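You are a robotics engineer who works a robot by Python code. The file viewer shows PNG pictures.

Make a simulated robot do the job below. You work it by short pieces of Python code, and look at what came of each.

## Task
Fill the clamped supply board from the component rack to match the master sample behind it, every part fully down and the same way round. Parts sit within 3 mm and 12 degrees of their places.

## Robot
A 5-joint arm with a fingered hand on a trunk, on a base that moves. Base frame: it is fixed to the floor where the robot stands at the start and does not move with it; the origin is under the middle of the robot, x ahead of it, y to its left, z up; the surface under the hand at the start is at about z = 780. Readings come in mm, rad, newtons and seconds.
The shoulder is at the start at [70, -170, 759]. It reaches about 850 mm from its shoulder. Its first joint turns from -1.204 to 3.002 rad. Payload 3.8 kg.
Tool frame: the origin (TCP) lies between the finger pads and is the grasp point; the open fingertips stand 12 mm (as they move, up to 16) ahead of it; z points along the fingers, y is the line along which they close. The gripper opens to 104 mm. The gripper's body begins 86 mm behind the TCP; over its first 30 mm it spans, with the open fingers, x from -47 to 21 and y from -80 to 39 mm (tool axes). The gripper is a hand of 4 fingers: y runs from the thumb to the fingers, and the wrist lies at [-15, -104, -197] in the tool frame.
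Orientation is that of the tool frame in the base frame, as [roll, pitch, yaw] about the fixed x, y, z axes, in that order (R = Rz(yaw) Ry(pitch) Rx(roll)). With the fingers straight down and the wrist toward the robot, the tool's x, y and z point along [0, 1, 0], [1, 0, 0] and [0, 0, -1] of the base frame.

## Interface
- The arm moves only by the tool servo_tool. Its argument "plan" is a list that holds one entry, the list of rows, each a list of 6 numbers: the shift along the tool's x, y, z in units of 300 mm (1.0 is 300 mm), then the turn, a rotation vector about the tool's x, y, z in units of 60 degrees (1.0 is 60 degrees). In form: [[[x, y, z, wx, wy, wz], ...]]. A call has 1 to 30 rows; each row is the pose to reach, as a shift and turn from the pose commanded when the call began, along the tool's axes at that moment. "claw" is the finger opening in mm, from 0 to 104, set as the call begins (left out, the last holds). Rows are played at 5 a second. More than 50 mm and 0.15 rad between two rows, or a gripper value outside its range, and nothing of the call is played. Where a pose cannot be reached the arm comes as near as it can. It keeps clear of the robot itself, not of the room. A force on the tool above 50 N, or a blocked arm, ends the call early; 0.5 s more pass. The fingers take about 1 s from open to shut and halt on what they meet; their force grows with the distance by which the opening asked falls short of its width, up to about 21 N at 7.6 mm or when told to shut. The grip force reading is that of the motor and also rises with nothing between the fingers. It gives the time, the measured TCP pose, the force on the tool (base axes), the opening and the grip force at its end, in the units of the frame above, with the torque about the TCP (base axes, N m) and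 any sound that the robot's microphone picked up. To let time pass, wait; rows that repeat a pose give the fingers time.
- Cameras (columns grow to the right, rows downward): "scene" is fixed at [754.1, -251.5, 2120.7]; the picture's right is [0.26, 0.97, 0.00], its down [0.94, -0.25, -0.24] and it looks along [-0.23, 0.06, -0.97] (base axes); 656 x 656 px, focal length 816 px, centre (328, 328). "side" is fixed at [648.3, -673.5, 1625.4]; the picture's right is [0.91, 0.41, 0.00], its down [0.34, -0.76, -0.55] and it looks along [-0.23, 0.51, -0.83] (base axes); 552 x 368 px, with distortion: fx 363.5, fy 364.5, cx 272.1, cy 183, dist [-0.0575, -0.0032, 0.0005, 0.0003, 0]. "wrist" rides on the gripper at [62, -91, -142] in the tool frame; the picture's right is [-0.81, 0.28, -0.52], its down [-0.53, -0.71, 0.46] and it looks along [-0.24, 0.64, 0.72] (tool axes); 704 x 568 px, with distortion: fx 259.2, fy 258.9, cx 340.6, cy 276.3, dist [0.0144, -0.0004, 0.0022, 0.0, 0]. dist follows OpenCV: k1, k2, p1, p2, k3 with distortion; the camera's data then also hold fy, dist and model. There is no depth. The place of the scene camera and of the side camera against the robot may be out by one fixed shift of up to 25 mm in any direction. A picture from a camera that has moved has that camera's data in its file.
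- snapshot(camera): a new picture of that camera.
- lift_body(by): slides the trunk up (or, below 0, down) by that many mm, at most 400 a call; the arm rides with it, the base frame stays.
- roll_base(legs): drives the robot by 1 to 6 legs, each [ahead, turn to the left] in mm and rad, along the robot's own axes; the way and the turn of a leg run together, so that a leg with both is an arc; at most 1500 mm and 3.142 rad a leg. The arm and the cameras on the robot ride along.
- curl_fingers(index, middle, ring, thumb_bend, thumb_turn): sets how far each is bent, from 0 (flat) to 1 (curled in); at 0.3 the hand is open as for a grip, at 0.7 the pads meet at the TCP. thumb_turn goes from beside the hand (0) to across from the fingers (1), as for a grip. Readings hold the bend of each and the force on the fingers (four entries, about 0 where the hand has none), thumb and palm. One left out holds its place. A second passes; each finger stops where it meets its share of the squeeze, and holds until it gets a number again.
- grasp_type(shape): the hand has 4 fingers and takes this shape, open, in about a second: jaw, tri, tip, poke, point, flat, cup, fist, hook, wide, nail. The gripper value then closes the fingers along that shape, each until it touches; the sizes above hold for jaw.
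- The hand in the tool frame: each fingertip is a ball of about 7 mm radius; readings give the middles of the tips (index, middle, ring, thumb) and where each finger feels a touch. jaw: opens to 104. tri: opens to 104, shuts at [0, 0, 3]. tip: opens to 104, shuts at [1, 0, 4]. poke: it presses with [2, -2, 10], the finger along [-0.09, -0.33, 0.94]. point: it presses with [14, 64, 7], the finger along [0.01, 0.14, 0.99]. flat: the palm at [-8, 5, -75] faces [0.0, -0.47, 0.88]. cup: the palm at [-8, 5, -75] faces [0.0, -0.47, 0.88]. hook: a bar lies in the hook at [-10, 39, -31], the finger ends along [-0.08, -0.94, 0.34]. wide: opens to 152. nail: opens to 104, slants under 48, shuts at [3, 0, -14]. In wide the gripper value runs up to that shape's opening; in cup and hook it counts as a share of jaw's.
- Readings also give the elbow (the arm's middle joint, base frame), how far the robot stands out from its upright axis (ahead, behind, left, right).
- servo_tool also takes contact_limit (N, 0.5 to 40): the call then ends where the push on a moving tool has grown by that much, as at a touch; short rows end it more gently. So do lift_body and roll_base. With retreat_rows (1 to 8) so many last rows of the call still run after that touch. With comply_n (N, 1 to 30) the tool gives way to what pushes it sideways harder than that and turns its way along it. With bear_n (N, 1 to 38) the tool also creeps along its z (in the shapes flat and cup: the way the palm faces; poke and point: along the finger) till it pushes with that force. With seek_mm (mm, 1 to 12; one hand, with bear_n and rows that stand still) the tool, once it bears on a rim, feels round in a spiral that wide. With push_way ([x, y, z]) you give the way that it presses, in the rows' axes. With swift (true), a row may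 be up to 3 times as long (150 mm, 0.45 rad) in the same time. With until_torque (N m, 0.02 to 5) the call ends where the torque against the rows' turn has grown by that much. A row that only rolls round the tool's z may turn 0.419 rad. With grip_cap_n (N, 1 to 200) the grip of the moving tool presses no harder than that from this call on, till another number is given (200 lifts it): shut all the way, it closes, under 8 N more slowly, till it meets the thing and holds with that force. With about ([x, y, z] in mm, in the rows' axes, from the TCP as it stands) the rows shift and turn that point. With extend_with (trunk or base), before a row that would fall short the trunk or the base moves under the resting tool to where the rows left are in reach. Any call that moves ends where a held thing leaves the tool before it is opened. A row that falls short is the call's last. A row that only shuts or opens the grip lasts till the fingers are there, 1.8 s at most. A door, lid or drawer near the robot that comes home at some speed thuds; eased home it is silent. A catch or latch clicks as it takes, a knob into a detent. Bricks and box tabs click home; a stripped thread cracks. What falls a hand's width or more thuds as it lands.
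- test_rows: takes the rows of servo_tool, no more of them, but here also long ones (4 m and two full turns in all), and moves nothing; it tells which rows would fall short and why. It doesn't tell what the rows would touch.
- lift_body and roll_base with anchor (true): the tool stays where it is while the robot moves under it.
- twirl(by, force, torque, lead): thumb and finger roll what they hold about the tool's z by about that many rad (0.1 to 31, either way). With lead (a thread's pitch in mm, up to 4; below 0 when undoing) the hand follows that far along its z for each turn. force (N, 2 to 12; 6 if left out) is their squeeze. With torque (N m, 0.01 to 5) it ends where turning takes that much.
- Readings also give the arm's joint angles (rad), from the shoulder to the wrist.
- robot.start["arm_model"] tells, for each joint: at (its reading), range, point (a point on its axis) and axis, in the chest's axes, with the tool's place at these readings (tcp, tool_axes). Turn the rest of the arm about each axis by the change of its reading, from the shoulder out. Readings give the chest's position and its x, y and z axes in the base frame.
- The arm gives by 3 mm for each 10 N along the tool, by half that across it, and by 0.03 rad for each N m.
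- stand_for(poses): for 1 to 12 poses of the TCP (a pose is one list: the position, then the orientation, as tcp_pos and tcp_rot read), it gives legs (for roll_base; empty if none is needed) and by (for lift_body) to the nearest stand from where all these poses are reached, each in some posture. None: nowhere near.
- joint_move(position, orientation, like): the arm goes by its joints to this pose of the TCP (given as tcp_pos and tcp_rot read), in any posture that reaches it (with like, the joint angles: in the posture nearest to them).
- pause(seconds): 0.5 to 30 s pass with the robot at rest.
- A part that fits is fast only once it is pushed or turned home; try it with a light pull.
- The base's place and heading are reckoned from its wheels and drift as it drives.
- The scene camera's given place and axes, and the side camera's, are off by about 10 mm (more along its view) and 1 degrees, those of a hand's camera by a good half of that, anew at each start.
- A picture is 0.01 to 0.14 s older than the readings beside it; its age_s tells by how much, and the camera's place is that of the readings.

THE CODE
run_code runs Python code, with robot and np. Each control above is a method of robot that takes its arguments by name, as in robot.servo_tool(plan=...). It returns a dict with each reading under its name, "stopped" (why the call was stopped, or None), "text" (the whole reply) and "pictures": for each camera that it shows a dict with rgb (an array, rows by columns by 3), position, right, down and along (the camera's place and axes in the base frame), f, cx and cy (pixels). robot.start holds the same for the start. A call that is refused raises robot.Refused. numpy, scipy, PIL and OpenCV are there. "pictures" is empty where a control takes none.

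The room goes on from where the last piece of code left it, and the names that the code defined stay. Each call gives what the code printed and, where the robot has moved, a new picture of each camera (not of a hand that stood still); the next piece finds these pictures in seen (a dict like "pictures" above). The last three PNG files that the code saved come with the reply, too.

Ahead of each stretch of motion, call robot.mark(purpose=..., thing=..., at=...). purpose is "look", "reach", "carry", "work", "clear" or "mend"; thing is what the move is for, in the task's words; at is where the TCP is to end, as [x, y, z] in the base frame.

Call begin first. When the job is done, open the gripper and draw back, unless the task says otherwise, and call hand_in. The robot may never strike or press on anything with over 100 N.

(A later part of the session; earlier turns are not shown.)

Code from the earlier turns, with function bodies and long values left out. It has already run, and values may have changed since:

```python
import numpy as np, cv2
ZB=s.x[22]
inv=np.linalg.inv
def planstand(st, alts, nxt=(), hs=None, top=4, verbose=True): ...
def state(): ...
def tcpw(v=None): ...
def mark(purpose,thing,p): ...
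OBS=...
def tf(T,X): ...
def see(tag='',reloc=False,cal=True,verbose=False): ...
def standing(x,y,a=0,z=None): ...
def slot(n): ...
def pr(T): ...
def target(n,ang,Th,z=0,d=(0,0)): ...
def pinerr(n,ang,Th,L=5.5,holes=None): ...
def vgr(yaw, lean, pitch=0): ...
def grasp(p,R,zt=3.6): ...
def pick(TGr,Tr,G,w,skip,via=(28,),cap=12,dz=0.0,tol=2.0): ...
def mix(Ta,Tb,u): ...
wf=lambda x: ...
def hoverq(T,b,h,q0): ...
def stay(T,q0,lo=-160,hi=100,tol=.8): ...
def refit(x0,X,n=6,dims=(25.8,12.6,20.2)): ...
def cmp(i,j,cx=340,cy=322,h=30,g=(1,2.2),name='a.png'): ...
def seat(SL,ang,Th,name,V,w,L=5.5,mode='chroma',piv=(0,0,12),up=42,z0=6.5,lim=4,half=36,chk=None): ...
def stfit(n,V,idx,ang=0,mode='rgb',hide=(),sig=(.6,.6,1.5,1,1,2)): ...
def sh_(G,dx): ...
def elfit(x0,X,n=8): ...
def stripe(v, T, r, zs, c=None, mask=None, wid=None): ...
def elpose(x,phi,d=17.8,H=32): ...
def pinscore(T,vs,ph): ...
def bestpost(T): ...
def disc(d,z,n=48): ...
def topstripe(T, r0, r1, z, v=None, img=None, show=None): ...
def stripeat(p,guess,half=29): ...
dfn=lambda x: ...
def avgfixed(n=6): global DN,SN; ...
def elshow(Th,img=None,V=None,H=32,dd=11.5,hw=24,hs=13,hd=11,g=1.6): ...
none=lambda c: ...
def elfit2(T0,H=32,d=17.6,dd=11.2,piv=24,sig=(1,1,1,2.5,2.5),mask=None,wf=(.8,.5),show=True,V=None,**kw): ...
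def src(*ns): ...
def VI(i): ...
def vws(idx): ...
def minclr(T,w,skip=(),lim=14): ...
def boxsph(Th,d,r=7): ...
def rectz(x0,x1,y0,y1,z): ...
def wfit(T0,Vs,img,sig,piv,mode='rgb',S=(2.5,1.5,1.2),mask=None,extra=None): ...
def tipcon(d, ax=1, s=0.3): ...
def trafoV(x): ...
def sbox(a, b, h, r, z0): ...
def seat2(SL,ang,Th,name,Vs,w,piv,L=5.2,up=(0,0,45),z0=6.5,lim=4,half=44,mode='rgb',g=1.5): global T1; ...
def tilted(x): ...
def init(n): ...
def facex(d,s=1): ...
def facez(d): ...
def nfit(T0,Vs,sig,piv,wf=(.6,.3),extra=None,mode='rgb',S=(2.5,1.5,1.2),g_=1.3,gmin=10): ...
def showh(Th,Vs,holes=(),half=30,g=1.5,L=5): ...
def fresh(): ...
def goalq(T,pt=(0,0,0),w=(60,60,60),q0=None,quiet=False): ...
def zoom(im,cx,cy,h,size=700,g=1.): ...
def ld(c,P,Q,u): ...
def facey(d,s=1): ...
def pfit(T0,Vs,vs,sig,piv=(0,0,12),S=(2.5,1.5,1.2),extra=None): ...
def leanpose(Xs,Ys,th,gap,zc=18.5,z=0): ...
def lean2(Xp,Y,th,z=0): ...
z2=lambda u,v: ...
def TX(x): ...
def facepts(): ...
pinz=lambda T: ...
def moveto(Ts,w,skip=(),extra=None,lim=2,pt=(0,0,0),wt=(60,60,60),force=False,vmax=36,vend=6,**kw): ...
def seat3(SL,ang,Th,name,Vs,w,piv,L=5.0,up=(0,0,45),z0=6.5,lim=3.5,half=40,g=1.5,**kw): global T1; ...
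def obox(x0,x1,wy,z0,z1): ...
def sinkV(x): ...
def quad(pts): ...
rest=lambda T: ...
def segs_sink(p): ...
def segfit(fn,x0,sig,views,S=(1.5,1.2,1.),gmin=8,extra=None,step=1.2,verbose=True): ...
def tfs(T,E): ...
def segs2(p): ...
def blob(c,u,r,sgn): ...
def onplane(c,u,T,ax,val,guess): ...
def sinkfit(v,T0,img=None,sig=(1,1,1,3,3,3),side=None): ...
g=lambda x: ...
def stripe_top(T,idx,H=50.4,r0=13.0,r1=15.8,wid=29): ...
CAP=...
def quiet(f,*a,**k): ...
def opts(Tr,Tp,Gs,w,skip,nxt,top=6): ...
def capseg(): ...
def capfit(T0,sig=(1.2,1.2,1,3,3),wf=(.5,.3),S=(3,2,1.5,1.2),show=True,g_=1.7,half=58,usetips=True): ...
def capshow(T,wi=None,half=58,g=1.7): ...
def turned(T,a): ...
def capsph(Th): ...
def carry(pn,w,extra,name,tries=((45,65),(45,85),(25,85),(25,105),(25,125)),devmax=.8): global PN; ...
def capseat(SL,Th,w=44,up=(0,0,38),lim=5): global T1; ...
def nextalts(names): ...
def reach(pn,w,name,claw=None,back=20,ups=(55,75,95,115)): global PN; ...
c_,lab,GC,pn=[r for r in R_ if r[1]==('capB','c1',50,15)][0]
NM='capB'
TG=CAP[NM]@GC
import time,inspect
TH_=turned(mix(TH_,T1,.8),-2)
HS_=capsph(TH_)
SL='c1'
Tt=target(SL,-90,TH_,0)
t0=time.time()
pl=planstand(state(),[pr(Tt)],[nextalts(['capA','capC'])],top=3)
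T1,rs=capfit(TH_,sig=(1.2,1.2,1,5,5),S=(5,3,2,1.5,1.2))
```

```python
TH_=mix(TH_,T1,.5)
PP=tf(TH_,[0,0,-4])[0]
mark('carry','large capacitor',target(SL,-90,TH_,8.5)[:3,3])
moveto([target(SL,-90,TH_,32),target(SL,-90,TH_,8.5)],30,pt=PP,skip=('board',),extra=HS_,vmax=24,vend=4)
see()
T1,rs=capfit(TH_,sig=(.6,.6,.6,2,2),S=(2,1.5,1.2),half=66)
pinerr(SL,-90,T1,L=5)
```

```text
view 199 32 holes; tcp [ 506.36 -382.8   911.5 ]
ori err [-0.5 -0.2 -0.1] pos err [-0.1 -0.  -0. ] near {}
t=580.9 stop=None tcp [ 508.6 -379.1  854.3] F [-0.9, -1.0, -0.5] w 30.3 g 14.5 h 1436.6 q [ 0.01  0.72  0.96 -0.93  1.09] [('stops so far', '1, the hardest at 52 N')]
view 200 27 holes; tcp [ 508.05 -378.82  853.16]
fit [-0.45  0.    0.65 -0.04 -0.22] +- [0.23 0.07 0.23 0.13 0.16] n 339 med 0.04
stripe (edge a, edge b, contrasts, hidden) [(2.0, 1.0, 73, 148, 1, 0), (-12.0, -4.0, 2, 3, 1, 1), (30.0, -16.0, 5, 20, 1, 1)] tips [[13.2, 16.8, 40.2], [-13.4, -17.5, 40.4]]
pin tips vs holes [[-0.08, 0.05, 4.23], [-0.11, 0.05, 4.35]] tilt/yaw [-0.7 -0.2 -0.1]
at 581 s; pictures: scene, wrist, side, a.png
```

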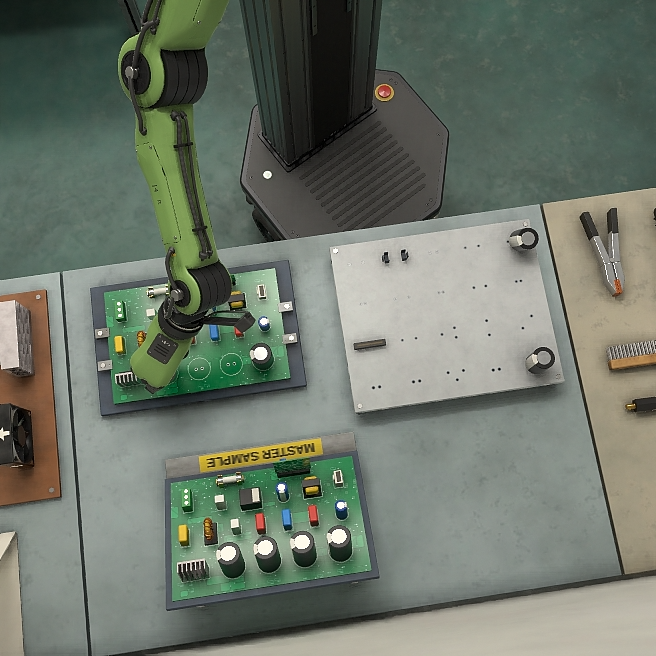

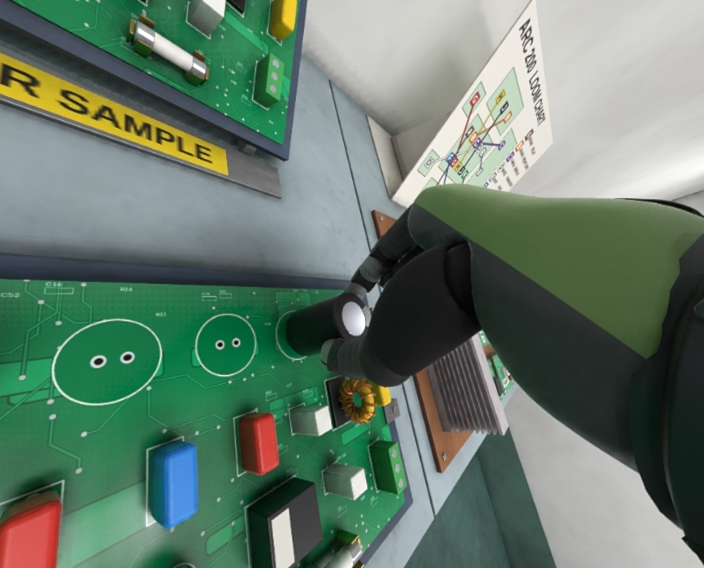

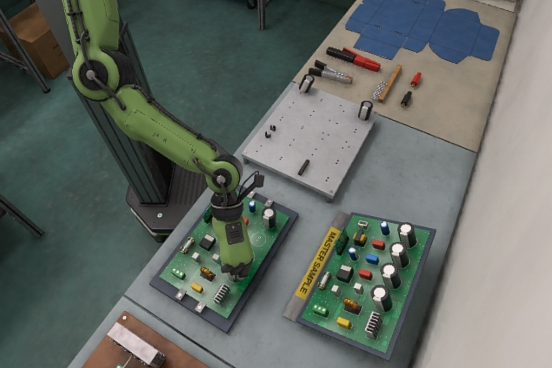

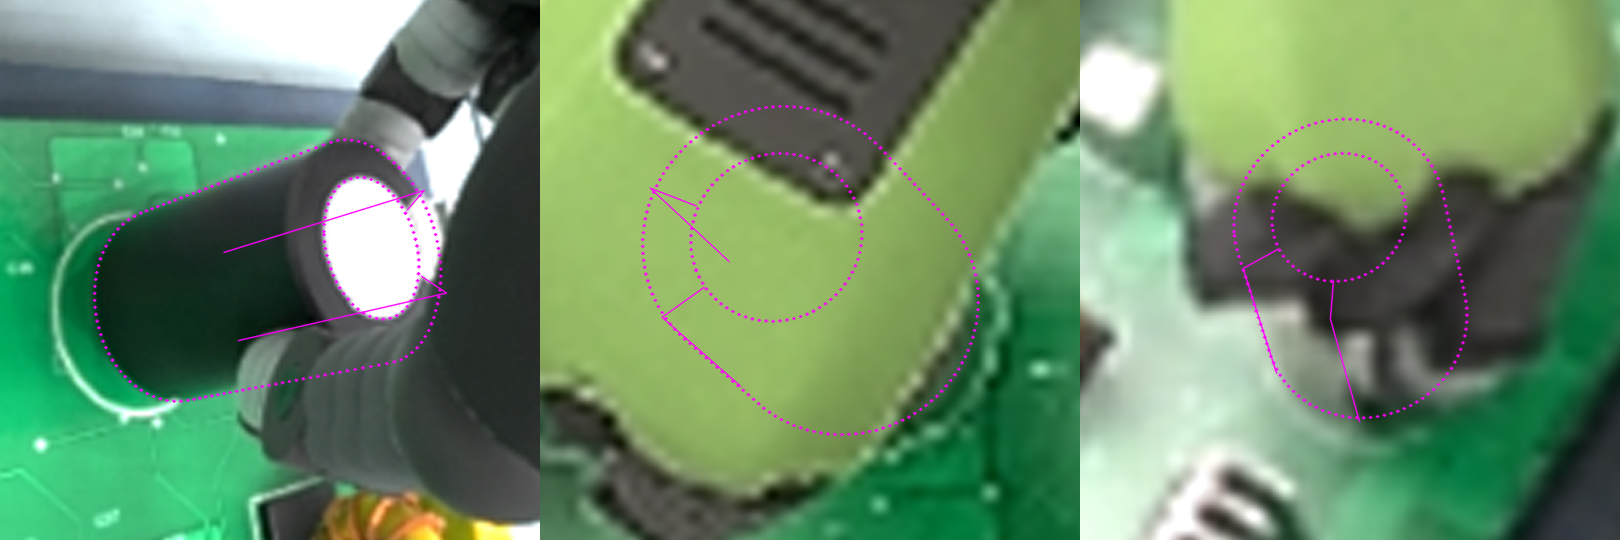

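```python
TH_=mix(TH_,T1,.4); capseat(SL,TH_)
```

```text
t=584.0 stop=stopped in row 13: the force on the tool changed by as much as was asked; the commanded pose now lies on the row's line, as far along as the tool got tcp [ 507.6 -379.   844.6] F [-1.3, -0.5, 2.1] w 30.1 g 13.7 h 1437.5 q [ 0.04  0.7   0.9  -0.88  1.07] [('heard', 'snap'), ('stops so far', '1, the hardest at 52 N'), ('stopped in row 13', "the force on the tool changed by as much as was asked; the commanded pose now lies on the row's line, as far along as the tool got")]
  ff [13.1, 0.0, 0.0, 0.1, 12.9, 0.1] tips [0.1, 22.6, 3.8] [-0.2, -20.8, 2.8] touch [[0.1, 18.1, 4.3], None, None, [0.1, -16.7, 2.9]] meanF None
view 201 27 holes; tcp [ 508.41 -378.94  844.09]
fit [-1.16 -0.39  1.52  0.1   0.78] +- [0.22 0.07 0.22 0.12 0.16] n 347 med 0.06
stripe (edge a, edge b, contrasts, hidden) [(2.0, 1.0, 66, 154, 1, 0), (-26.0, -30.0, 92, 2, 1, 1), (-17.0, -11.0, 3, 8, 1, 1)] tips [[14.1, 17.1, 39.3], [-12.5, -17.1, 39.1]]
pin tips vs holes [[-0.25, 2.08, 1.41], [-0.26, 2.08, 1.25]] tilt/yaw [ 0.9 -0.  -0.1]
t=586.1 stop=None tcp [ 509.  -382.   881.8] F [0.1, 0.9, -0.2] w 43.6 g 0.2 h 1436.2 q [-0.05  0.76  1.11 -1.04  1.13] [('stops so far', '1, the hardest at 52 N')]
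view 202 27 holes; tcp [ 509.22 -380.2   882.18]
fit [ 0.22  0.01 -0.39 -0.12  1.68] +- [0.22 0.05 0.26 0.1  0.15] n 388 med 0.04
stripe (edge a, edge b, contrasts, hidden) [(0.0, 2.0, 165, 172, 0, 0), (-22.0, 8.0, 2, 2, 1, 1), (-2.0, -23.0, 97, 64, 0, 0)] tips [[16.9, 22.1, 81.3], [-20.0, -23.5, 76.7]]
pin tips vs holes [[-0.07, 0.98, -0.23], [-0.07, 0.98, -0.52]] tilt/yaw [ 1.7  0.1 -0. ]
at 586 s; pictures: scene, wrist, side, a.png
```

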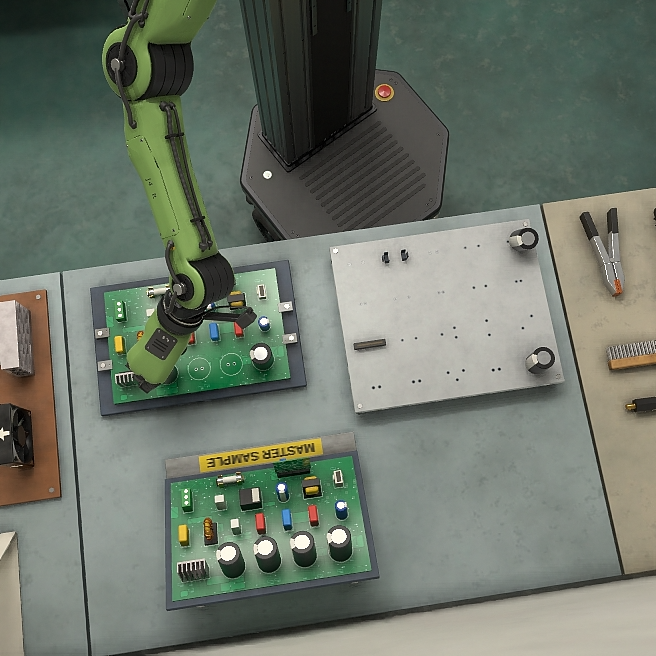

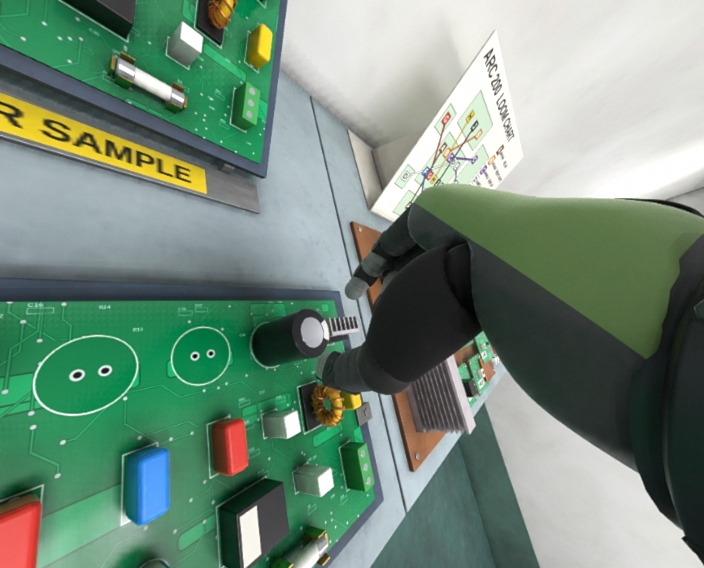

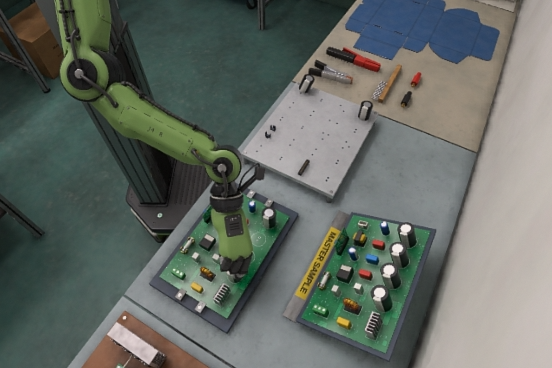

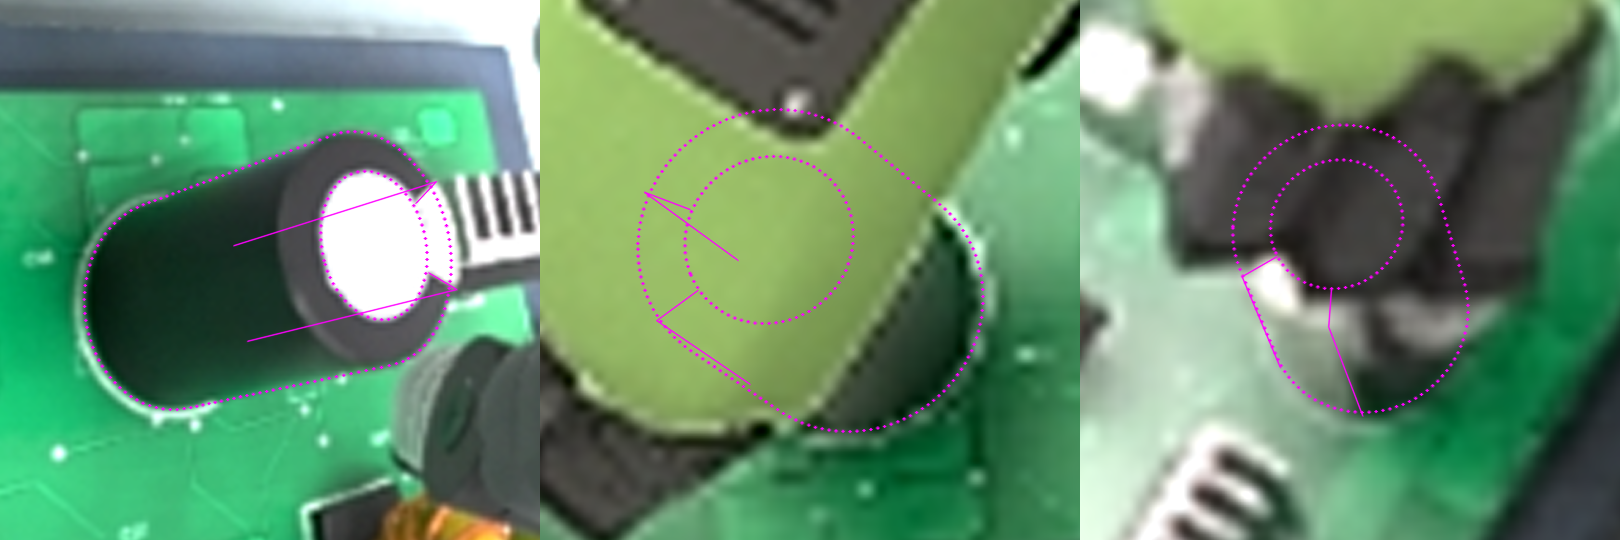

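```python
n='capA'; SL='c2'
t0=time.time()
R_=opts(CAP[n],standing(*slot(SL),-90,ZB),[((n,SL,y,l),grasp([0,0,41],vgr(y,l))) for y in (40,55,70,85) for l in (15,)],44,(n,),[nextalts(['capC'])])
print(time.time()-t0)
```

```text
('capA', 'c2', 70, 15) c=5.65 leg 48,46 h 1436 [ 0.09  0.66  1.07 -1.4   1.43] [] []
('capA', 'c2', 85, 15) c=5.86 leg 0,48 h 1436 [ 0.12  0.69  0.98 -1.19  1.23] [] []
('capA', 'c2', 40, 15) c=5.99 leg 83,42 h 1436 [ 0.28  0.59  0.87 -1.63  1.72] [] [(11.5, 'index', 'B_c1'), (11.9, 'nails', 'B_c1')]
('capA', 'c2', 55, 15) c=6.10 leg 71,44 h 1436 [ 0.16  0.63  1.01 -1.54  1.58] [] []
19.14219880104065
at 586 s; pictures: none, as the robot has not moved
```

```python
c_,lab,GC,pn=R_[0]; NM='capA'; TG=CAP[NM]@GC
reach(pn,46,'large capacitor')
T1,rs=capfit(inv(tcpw())@CAP[NM],sig=(1.5,1.5,1,3,3),usetips=False,half=60)
print((inv(CAP[NM])@tcpw()@T1).round(2))
```

```text
rows 8 dh 0 arm path ({}, (192, 'B_c4')) min sv 0.33 drive ({}, (188, 'capA'), -57) end [584. 214. 926.] []
t=588.0 stop=None tcp [ 478.3 -334.2  926.3] F [-0.1, -0.5, -0.1] w 45.2 g 0.1 h 1436.2 q [ 0.05  0.72  1.27 -1.61  1.43] [('stops so far', '1, the hardest at 52 N')]
t=590.7 stop=None tcp [588.5 195.6 927. ] F [-0.4, -0.4, 0.5] w 45.2 g 0.1 h 1437.0 q [ 0.05  0.72  1.27 -1.61  1.43] [('stops so far', '1, the hardest at 52 N')]
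base [-57.4  48.4] 73.29
relocate score 6.1/7 shift [  0.   -16.25] deg -1.5
view 203 8 holes; tcp [584.84 214.39 926.4 ]
stand [-58.  50.] 74.9 planned [-57.  50.] 75.2
residual [0.4 0.4 0. ]
fit [ 0.67  0.2  -0.85 -0.26  0.48] +- [0.14 0.07 0.18 0.1  0.13] n 449 med 0.04
stripe (edge a, edge b, contrasts, hidden) [(-1.0, 1.0, 179, 175, 0, 0), (-1.0, 1.0, 176, 193, 0, 0), (3.0, 4.0, 69, 63, 0, 0)] tips [[8.9, 29.4, 99.8], [-12.0, -28.3, 95.4]]
[[ 1.   -0.    0.01  0.33]
 [-0.    1.    0.    0.01]
 [-0.01 -0.    1.   -0.85]
 [ 0.    0.    0.    1.  ]]
at 591 s; pictures: scene, wrist, side, a.png
```

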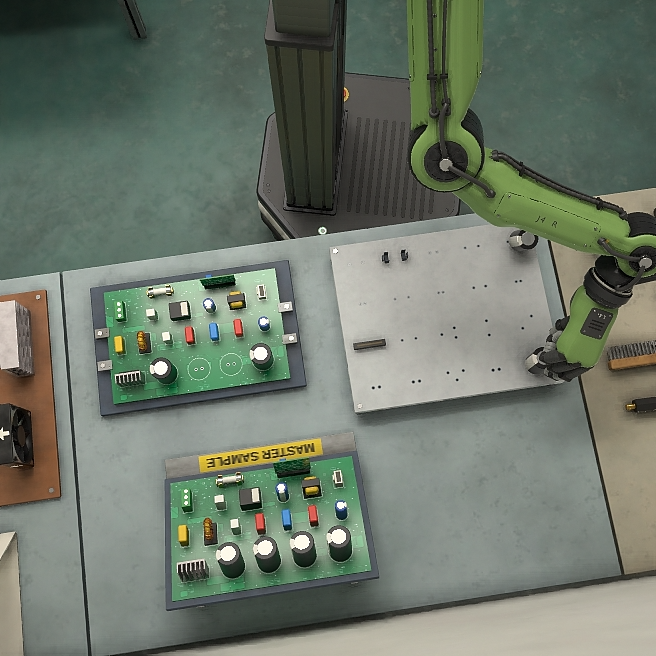

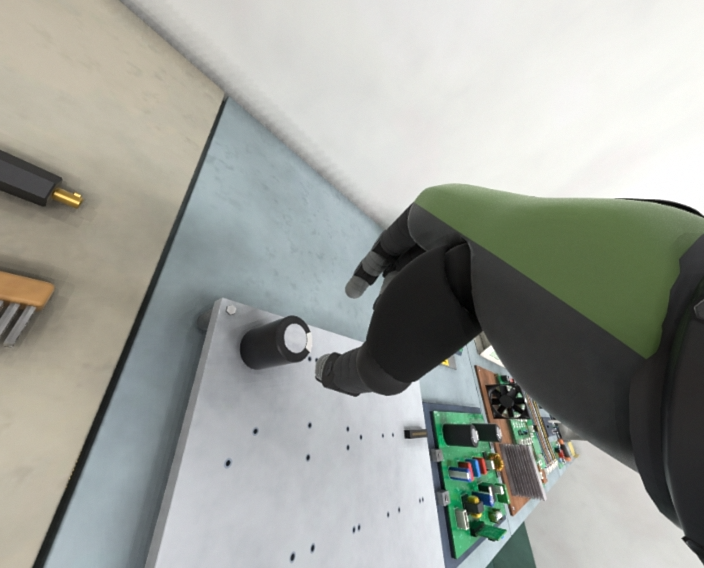

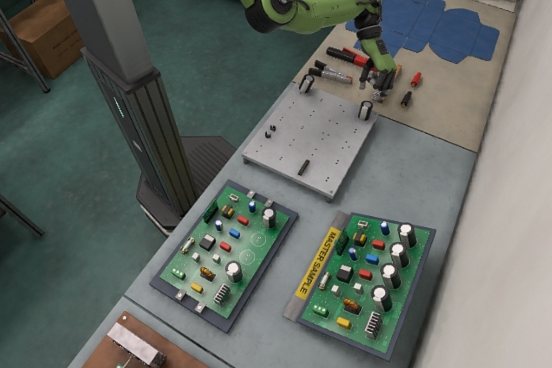

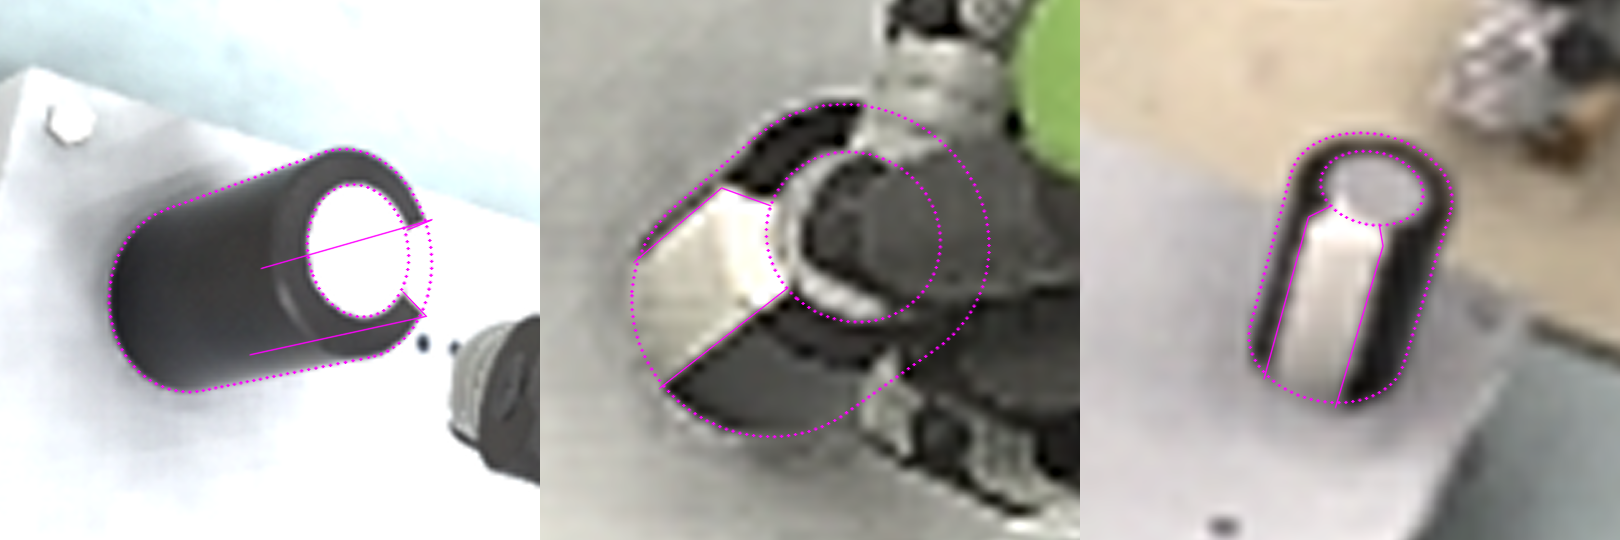

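```python
pick(TG,CAP[NM],GC,45,skip=(),via=(24,),cap=14)
TH_=inv(tcpw())@CAP[NM]
T1,rs=capfit(TH_)
print((inv(TH_)@T1).round(2))
```

```text
stale view, looking again
view 204 8 holes; tcp [584.86 214.43 926.42]
near {}
goal err [ 0. -0.  0.] deg [0. 0. 0.] q [ 0.09  0.66  1.07 -1.4   1.43]
t=593.8 stop=None tcp [584.  216.2 871.2] F [0.5, -0.6, -0.8] w 45.2 g 0.0 h 1436.0 q [ 0.1   0.66  1.06 -1.4   1.42] [('stops so far', '1, the hardest at 52 N')]
  ff [0.0, 0.0, 0.0, 0.0, 0.0, 0.0] tips [0.6, 30.6, 3.1] [0.3, -30.9, 3.3] touch None meanF None
view 205 7 holes; tcp [584.95 216.18 871.23]
grasp off [-1.81  0.95  0.26] [-0.2 -0.1 -0.2]
t=595.7 stop=None tcp [583.9 216.  870.8] F [0.4, 0.4, -0.2] w 28.9 g 13.6 h 1436.0 q [ 0.1   0.66  1.06 -1.4   1.42] [('stops so far', '1, the hardest at 52 N')]
  ff [13.2, 0.0, 0.0, 0.0, 13.0, 0.1] tips [-0.3, 20.9, 4.2] [0.0, -23.4, 3.1] touch [[-1.3, 17.2, 3.7], None, None, [-1.4, -18.4, 3.2]] meanF [0.04, 0.36, 0.0]
view 206 7 holes; tcp [584.78 215.56 871.03]
tips [[603.9, 207.1, 40.5], [562.5, 222.9, 41.6]]
fit [ 1.4  -0.03 -0.15 -0.67  1.  ] +- [0.18 0.11 0.2  0.14 0.14] n 389 med 0.06
stripe (edge a, edge b, contrasts, hidden) [(30.0, 1.0, 42, 176, 1, 1), (0.0, -17.0, 130, 12, 0, 1), (4.0, 4.0, 65, 42, 0, 0)] tips [[5.0, 20.3, 41.0], [-10.8, -21.1, 41.3]]
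[[ 1.   -0.    0.02  0.68]
 [-0.    1.    0.01 -0.51]
 [-0.02 -0.01  1.   -0.14]
 [ 0.    0.    0.    1.  ]]
at 596 s; pictures: scene, wrist, side, a.png
```

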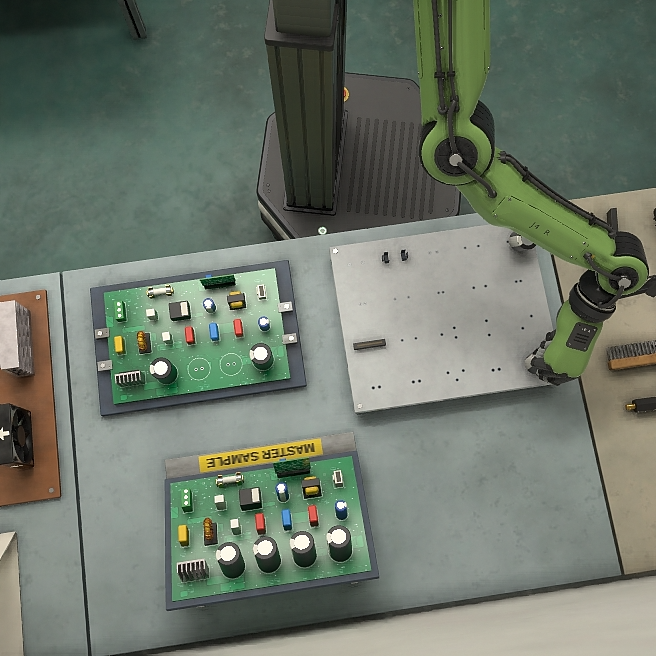

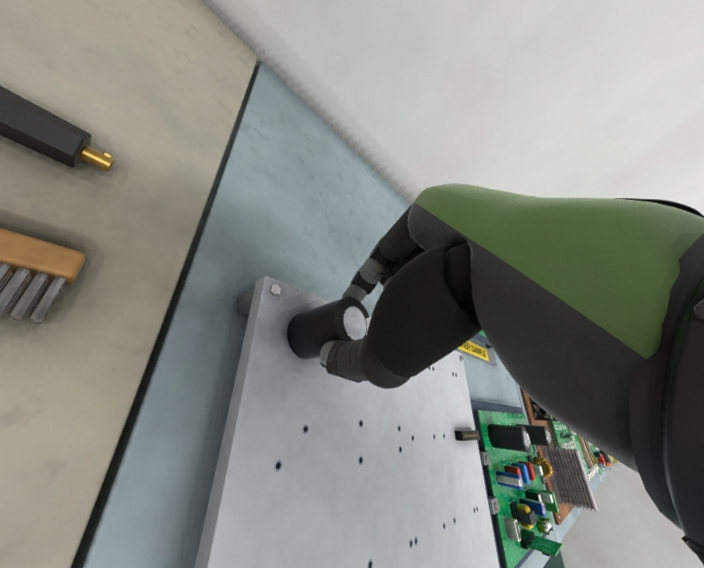

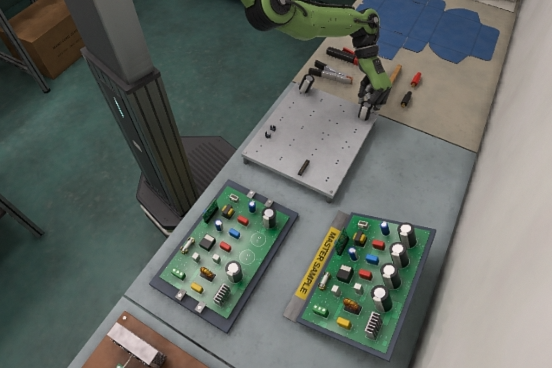

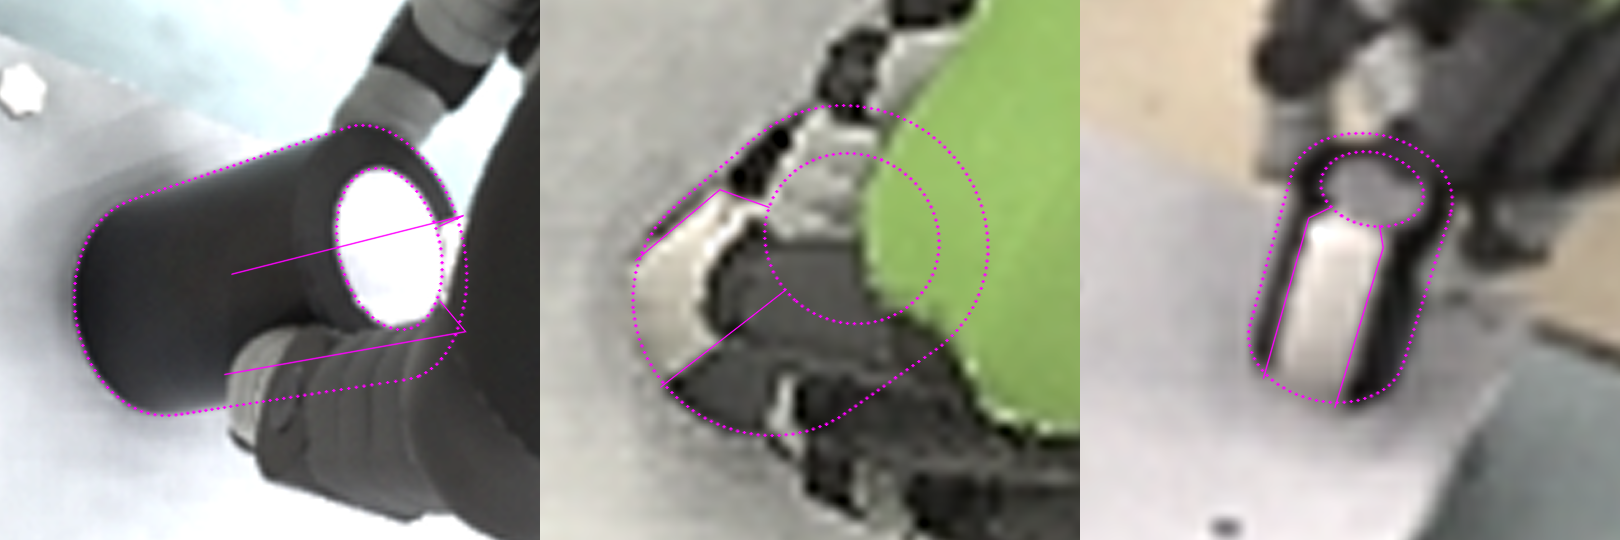

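```python
TH_=turned(mix(TH_,T1,.7),0.7); OBS.pop(NM); HS_=capsph(TH_); SL='c2'
Tt=target(SL,-90,TH_,0)
pl=planstand(state(),[pr(Tt)],[nextalts(['capC'])],top=3)
```

```text
c=3.02 alt0 leg -155,-34.3 base -139,-79,41 h 1436 q [-0.03  0.7   1.03 -0.91  1.04] k 1.6 kz 1.3 e 0.00 detour 17
c=3.63 alt0 leg -60,-44.4 base -93,3,30 h 1436 q [-0.05  0.68  1.1  -0.84  0.91] k 1.5 kz 1.1 e 0.00 detour 35
c=3.85 alt0 leg 62,-17.7 base -33,107,57 h 1436 q [-0.91  0.88  0.94 -0.35  1.9 ] k 1.3 kz 0.0 e 0.00 detour 19
at 596 s; pictures: none, as the robot has not moved
```

```python
carry(pl[0],30,HS_,'large capacitor')
T1,rs=capfit(TH_,sig=(1.2,1.2,1,5,5),S=(5,3,2,1.5,1.2))
print((inv(TH_)@T1).round(2))
```

```text
rows 9 dh 0 arm path ({}, (182, 'capC')) min sv 0.34 drive ({}, (182, 'capC'), -58) end [ 510. -325.  910.] []
sideways at 6 mm 0.48
t=597.9 stop=None tcp [615.9 216.3 911. ] F [1.1, -0.5, -0.4] w 28.8 g 13.7 h 1436.0 q [-0.15  0.8   1.34 -1.15  1.12] [('stops so far', '1, the hardest at 52 N')]
t=600.1 stop=None tcp [ 518.8 -305.4  909.4] F [-0.3, -0.8, -0.8] w 28.8 g 14.2 h 1436.3 q [-0.15  0.8   1.34 -1.15  1.12] [('stops so far', '1, the hardest at 52 N')]
base [-135.9  -78.8] 42.42
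relocate score 3.1/4 shift [ 7. 15.] deg 1.25
view 207 33 holes; tcp [ 512.43 -320.59  909.51]
stand [-138.  -79.] 41.1 planned [-139.  -79.] 40.6
residual [-0.2 -0.2 -0. ]
  ff [12.9, 0.0, 0.0, 0.1, 12.8, 0.0] tips [-0.3, 20.9, 4.2] [-0.3, -21.9, 2.7] touch [[-1.9, 15.8, 3.8], None, None, [-0.9, -16.4, 3.0]] meanF None
fit [ 0.08 -0.09  0.42 -0.5   0.27] +- [0.21 0.12 0.23 0.13 0.15] n 349 med 0.02
stripe (edge a, edge b, contrasts, hidden) [(30.0, 0.0, 39, 167, 1, 1), (1.0, 18.0, 1, 3, 1, 1), (1.0, 1.0, 53, 82, 1, 1)] tips [[5.6, 20.3, 40.6], [-10.0, -19.6, 41.3]]
[[ 1.   -0.    0.   -0.11]
 [-0.    1.    0.01 -0.45]
 [-0.   -0.01  1.    0.43]
 [ 0.    0.    0.    1.  ]]
at 600 s; pictures: scene, wrist, side, a.png
```

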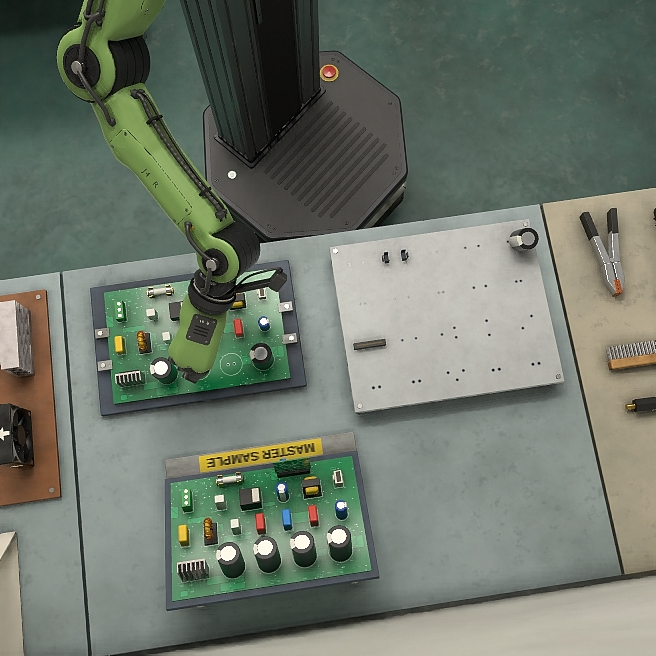

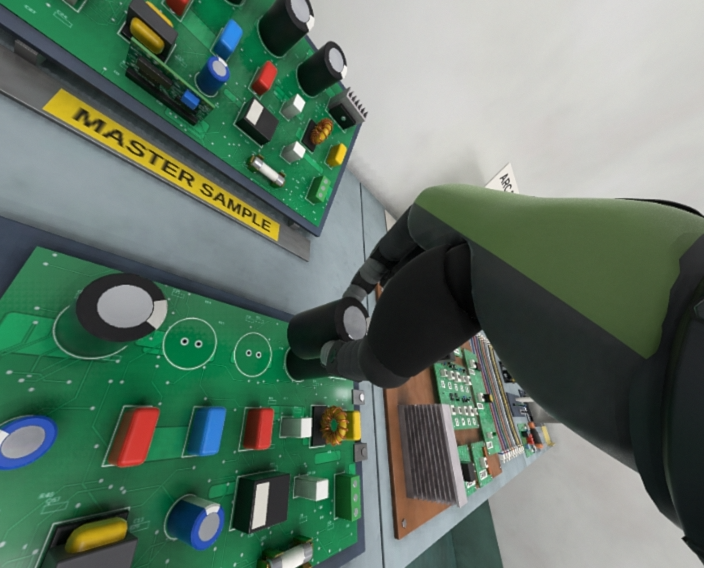

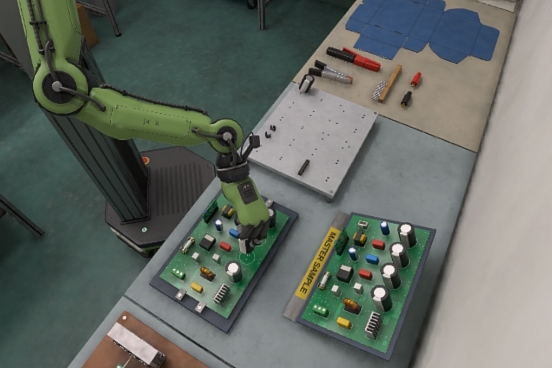

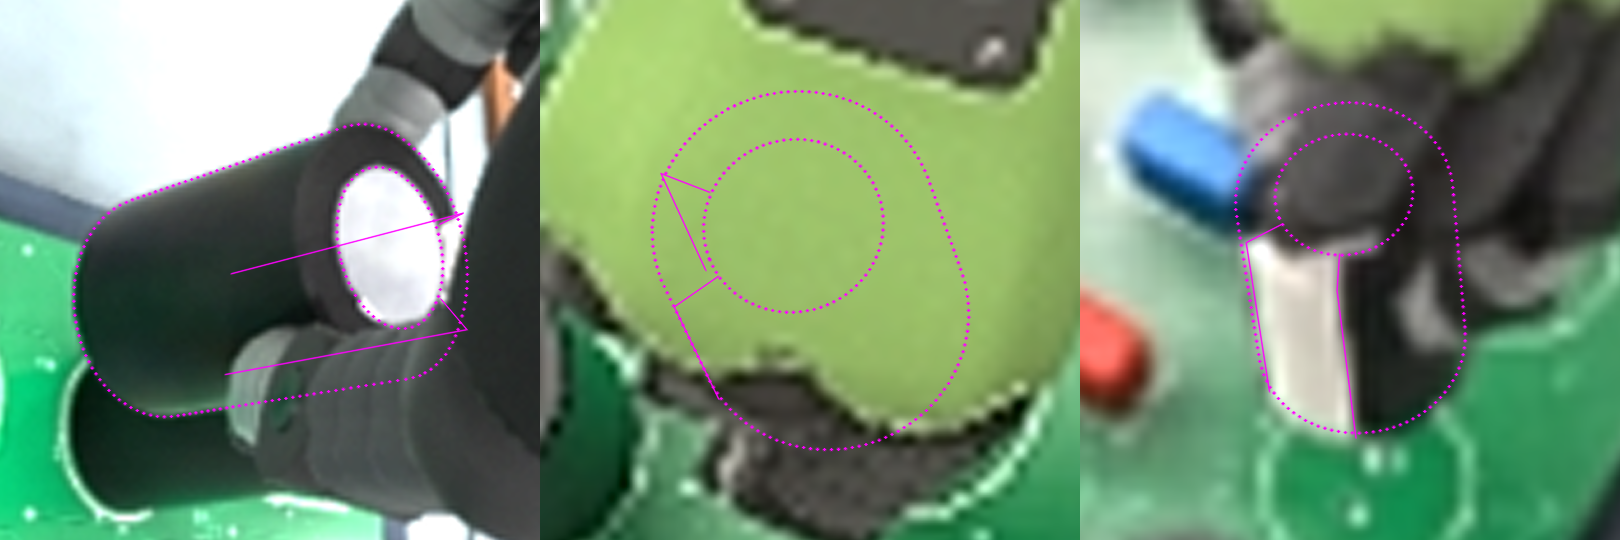

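```python
TH_=mix(TH_,T1,.5)
PP=tf(TH_,[0,0,-4])[0]
mark('carry','large capacitor',target(SL,-90,TH_,8.5)[:3,3])
moveto([target(SL,-90,TH_,42),target(SL,-90,TH_,8.5)],30,pt=PP,skip=('board',),extra=HS_,vmax=24,vend=4)
see()
T1,rs=capfit(TH_,sig=(.6,.6,.6,2,2),S=(2,1.5,1.2),half=66)
pinerr(SL,-90,T1,L=5)
```

```text
view 208 33 holes; tcp [ 512.43 -320.59  909.52]
ori err [-0.5 -0.3 -0.1] pos err [-0.  -0.1  0. ] near {}
t=601.8 stop=None tcp [ 506.5 -326.3  853.5] F [0.2, 0.1, -1.3] w 28.8 g 14.3 h 1436.3 q [-0.07  0.72  1.1  -0.95  1.08] [('stops so far', '1, the hardest at 52 N')]
view 209 27 holes; tcp [ 507.87 -325.28  853.9 ]
fit [ 0.22  0.03  0.08 -0.14  0.14] +- [0.2  0.12 0.21 0.15 0.15] n 341 med 0.02
stripe (edge a, edge b, contrasts, hidden) [(30.0, 0.0, 38, 187, 1, 1), (-30.0, -14.0, 1, 2, 1, 1), (-6.0, 4.0, 13, 40, 1, 1)] tips [[5.4, 20.2, 40.7], [-10.2, -19.7, 41.4]]
pin tips vs holes [[-1.76, -1.02, 4.19], [-1.78, -1.02, 4.22]] tilt/yaw [-0.2 -0.2 -0.1]
at 602 s; pictures: scene, wrist, side, a.png
```

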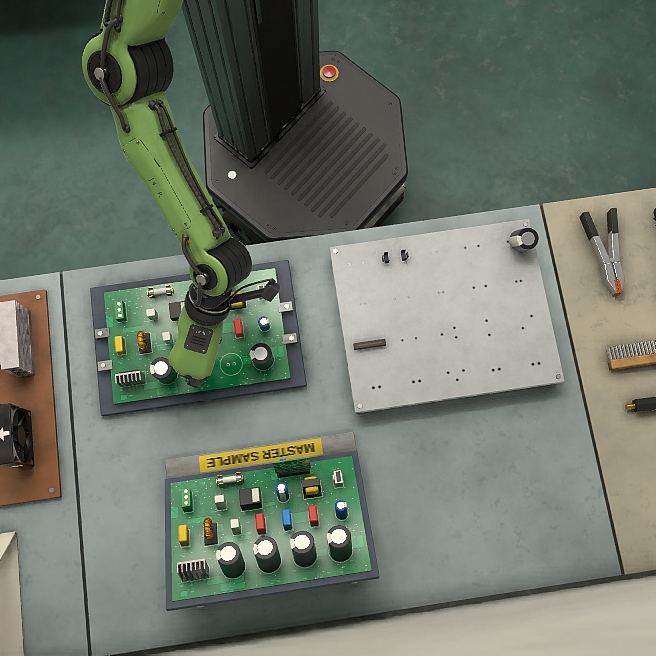

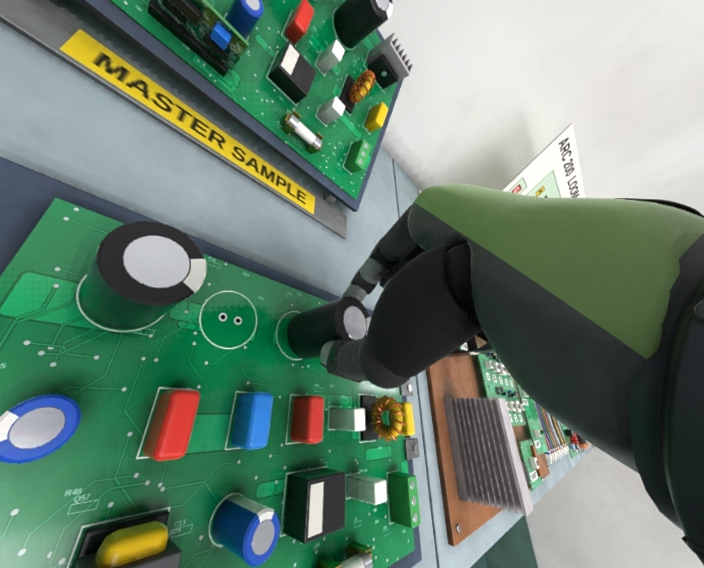

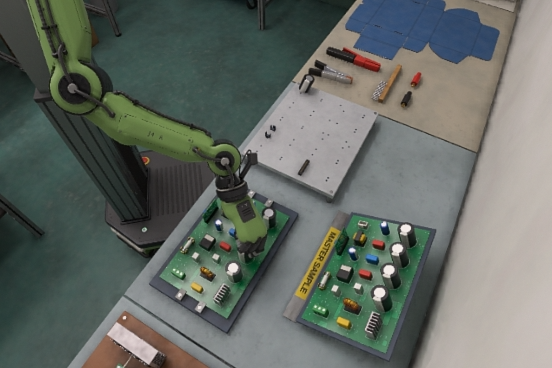

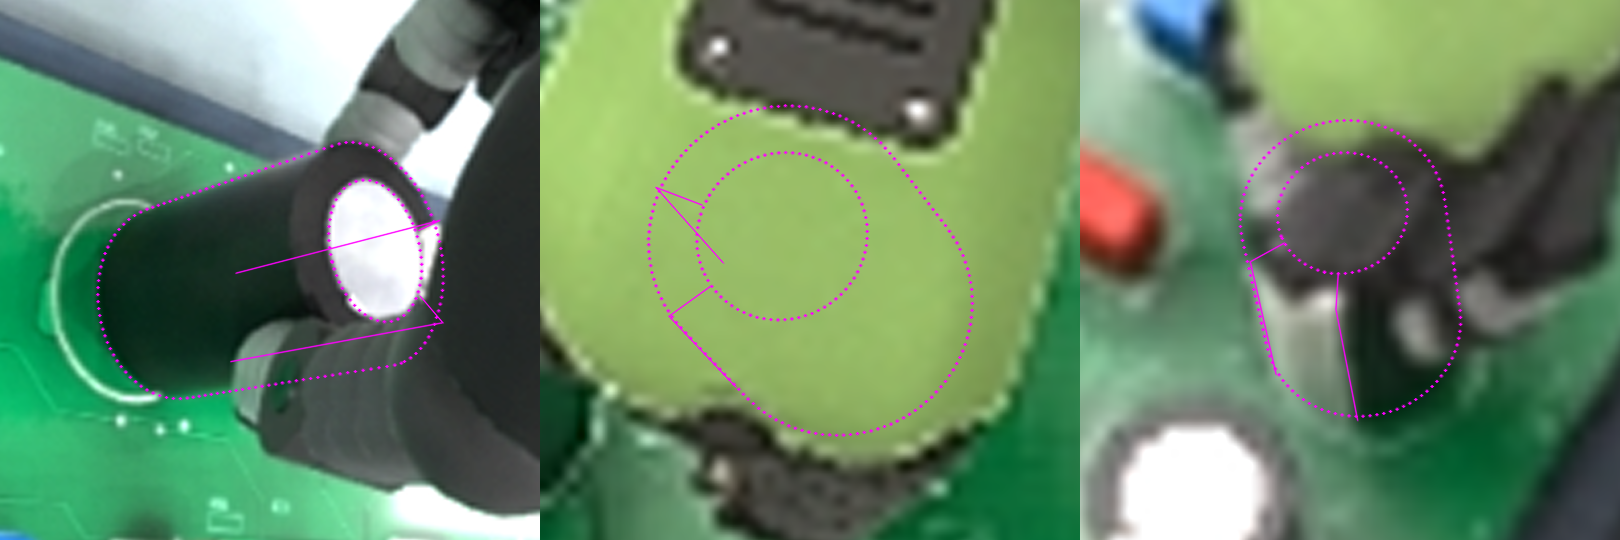

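```python
TH_=mix(TH_,T1,.4); capseat(SL,TH_)
```

```text
t=605.1 stop=stopped in row 14: the force on the tool changed by as much as was asked; the commanded pose now lies on the row's line, as far along as the tool got tcp [ 510.2 -323.9  846. ] F [-1.1, 0.4, 2.0] w 28.6 g 14.0 h 1436.7 q [-0.03  0.7   1.03 -0.91  1.05] [('heard', 'snap'), ('stops so far', '1, the hardest at 52 N'), ('stopped in row 14', "the force on the tool changed by as much as was asked; the commanded pose now lies on the row's line, as far along as the tool got")]
  ff [12.6, 0.0, 0.0, 0.0, 13.8, 0.0] tips [-0.4, 19.7, 4.6] [-0.9, -22.9, 3.3] touch [[-1.3, 16.5, 4.1], None, None, [-1.6, -17.4, 2.8]] meanF None
view 210 27 holes; tcp [ 510.37 -324.07  844.97]
fit [-0.5  -1.05  0.96 -0.25  1.05] +- [0.2  0.12 0.21 0.14 0.15] n 343 med 0.04
stripe (edge a, edge b, contrasts, hidden) [(30.0, 1.0, 30, 186, 1, 1), (-27.0, -18.0, 3, 2, 1, 1), (1.0, 5.0, 14, 7, 1, 1)] tips [[5.9, 20.1, 39.6], [-9.2, -19.8, 39.9]]
pin tips vs holes [[-0.87, 1.95, 1.29], [-0.89, 1.95, 1.06]] tilt/yaw [ 1.3  0.5 -0.1]
t=607.4 stop=None tcp [ 510.8 -325.1  881.6] F [0.6, -0.3, 1.1] w 43.9 g 0.1 h 1436.9 q [-0.12  0.76  1.23 -1.05  1.11] [('stops so far', '1, the hardest at 52 N')]
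view 211 29 holes; tcp [ 511.25 -324.59  883.1 ]
fit [-0.24 -0.17  0.27 -0.51  1.4 ] +- [0.22 0.1  0.28 0.12 0.16] n 383 med 0.04
stripe (edge a, edge b, contrasts, hidden) [(-1.0, 1.0, 170, 183, 0, 0), (-22.0, 9.0, 1, 20, 1, 1), (1.0, 2.0, 87, 77, 0, 0)] tips [[7.5, 30.1, 81.7], [-13.9, -25.2, 77.2]]
pin tips vs holes [[-0.53, 1.24, 0.4], [-0.53, 1.24, 0.16]] tilt/yaw [ 1.4  0.5 -0. ]
at 607 s; pictures: scene, wrist, side, a.png
```

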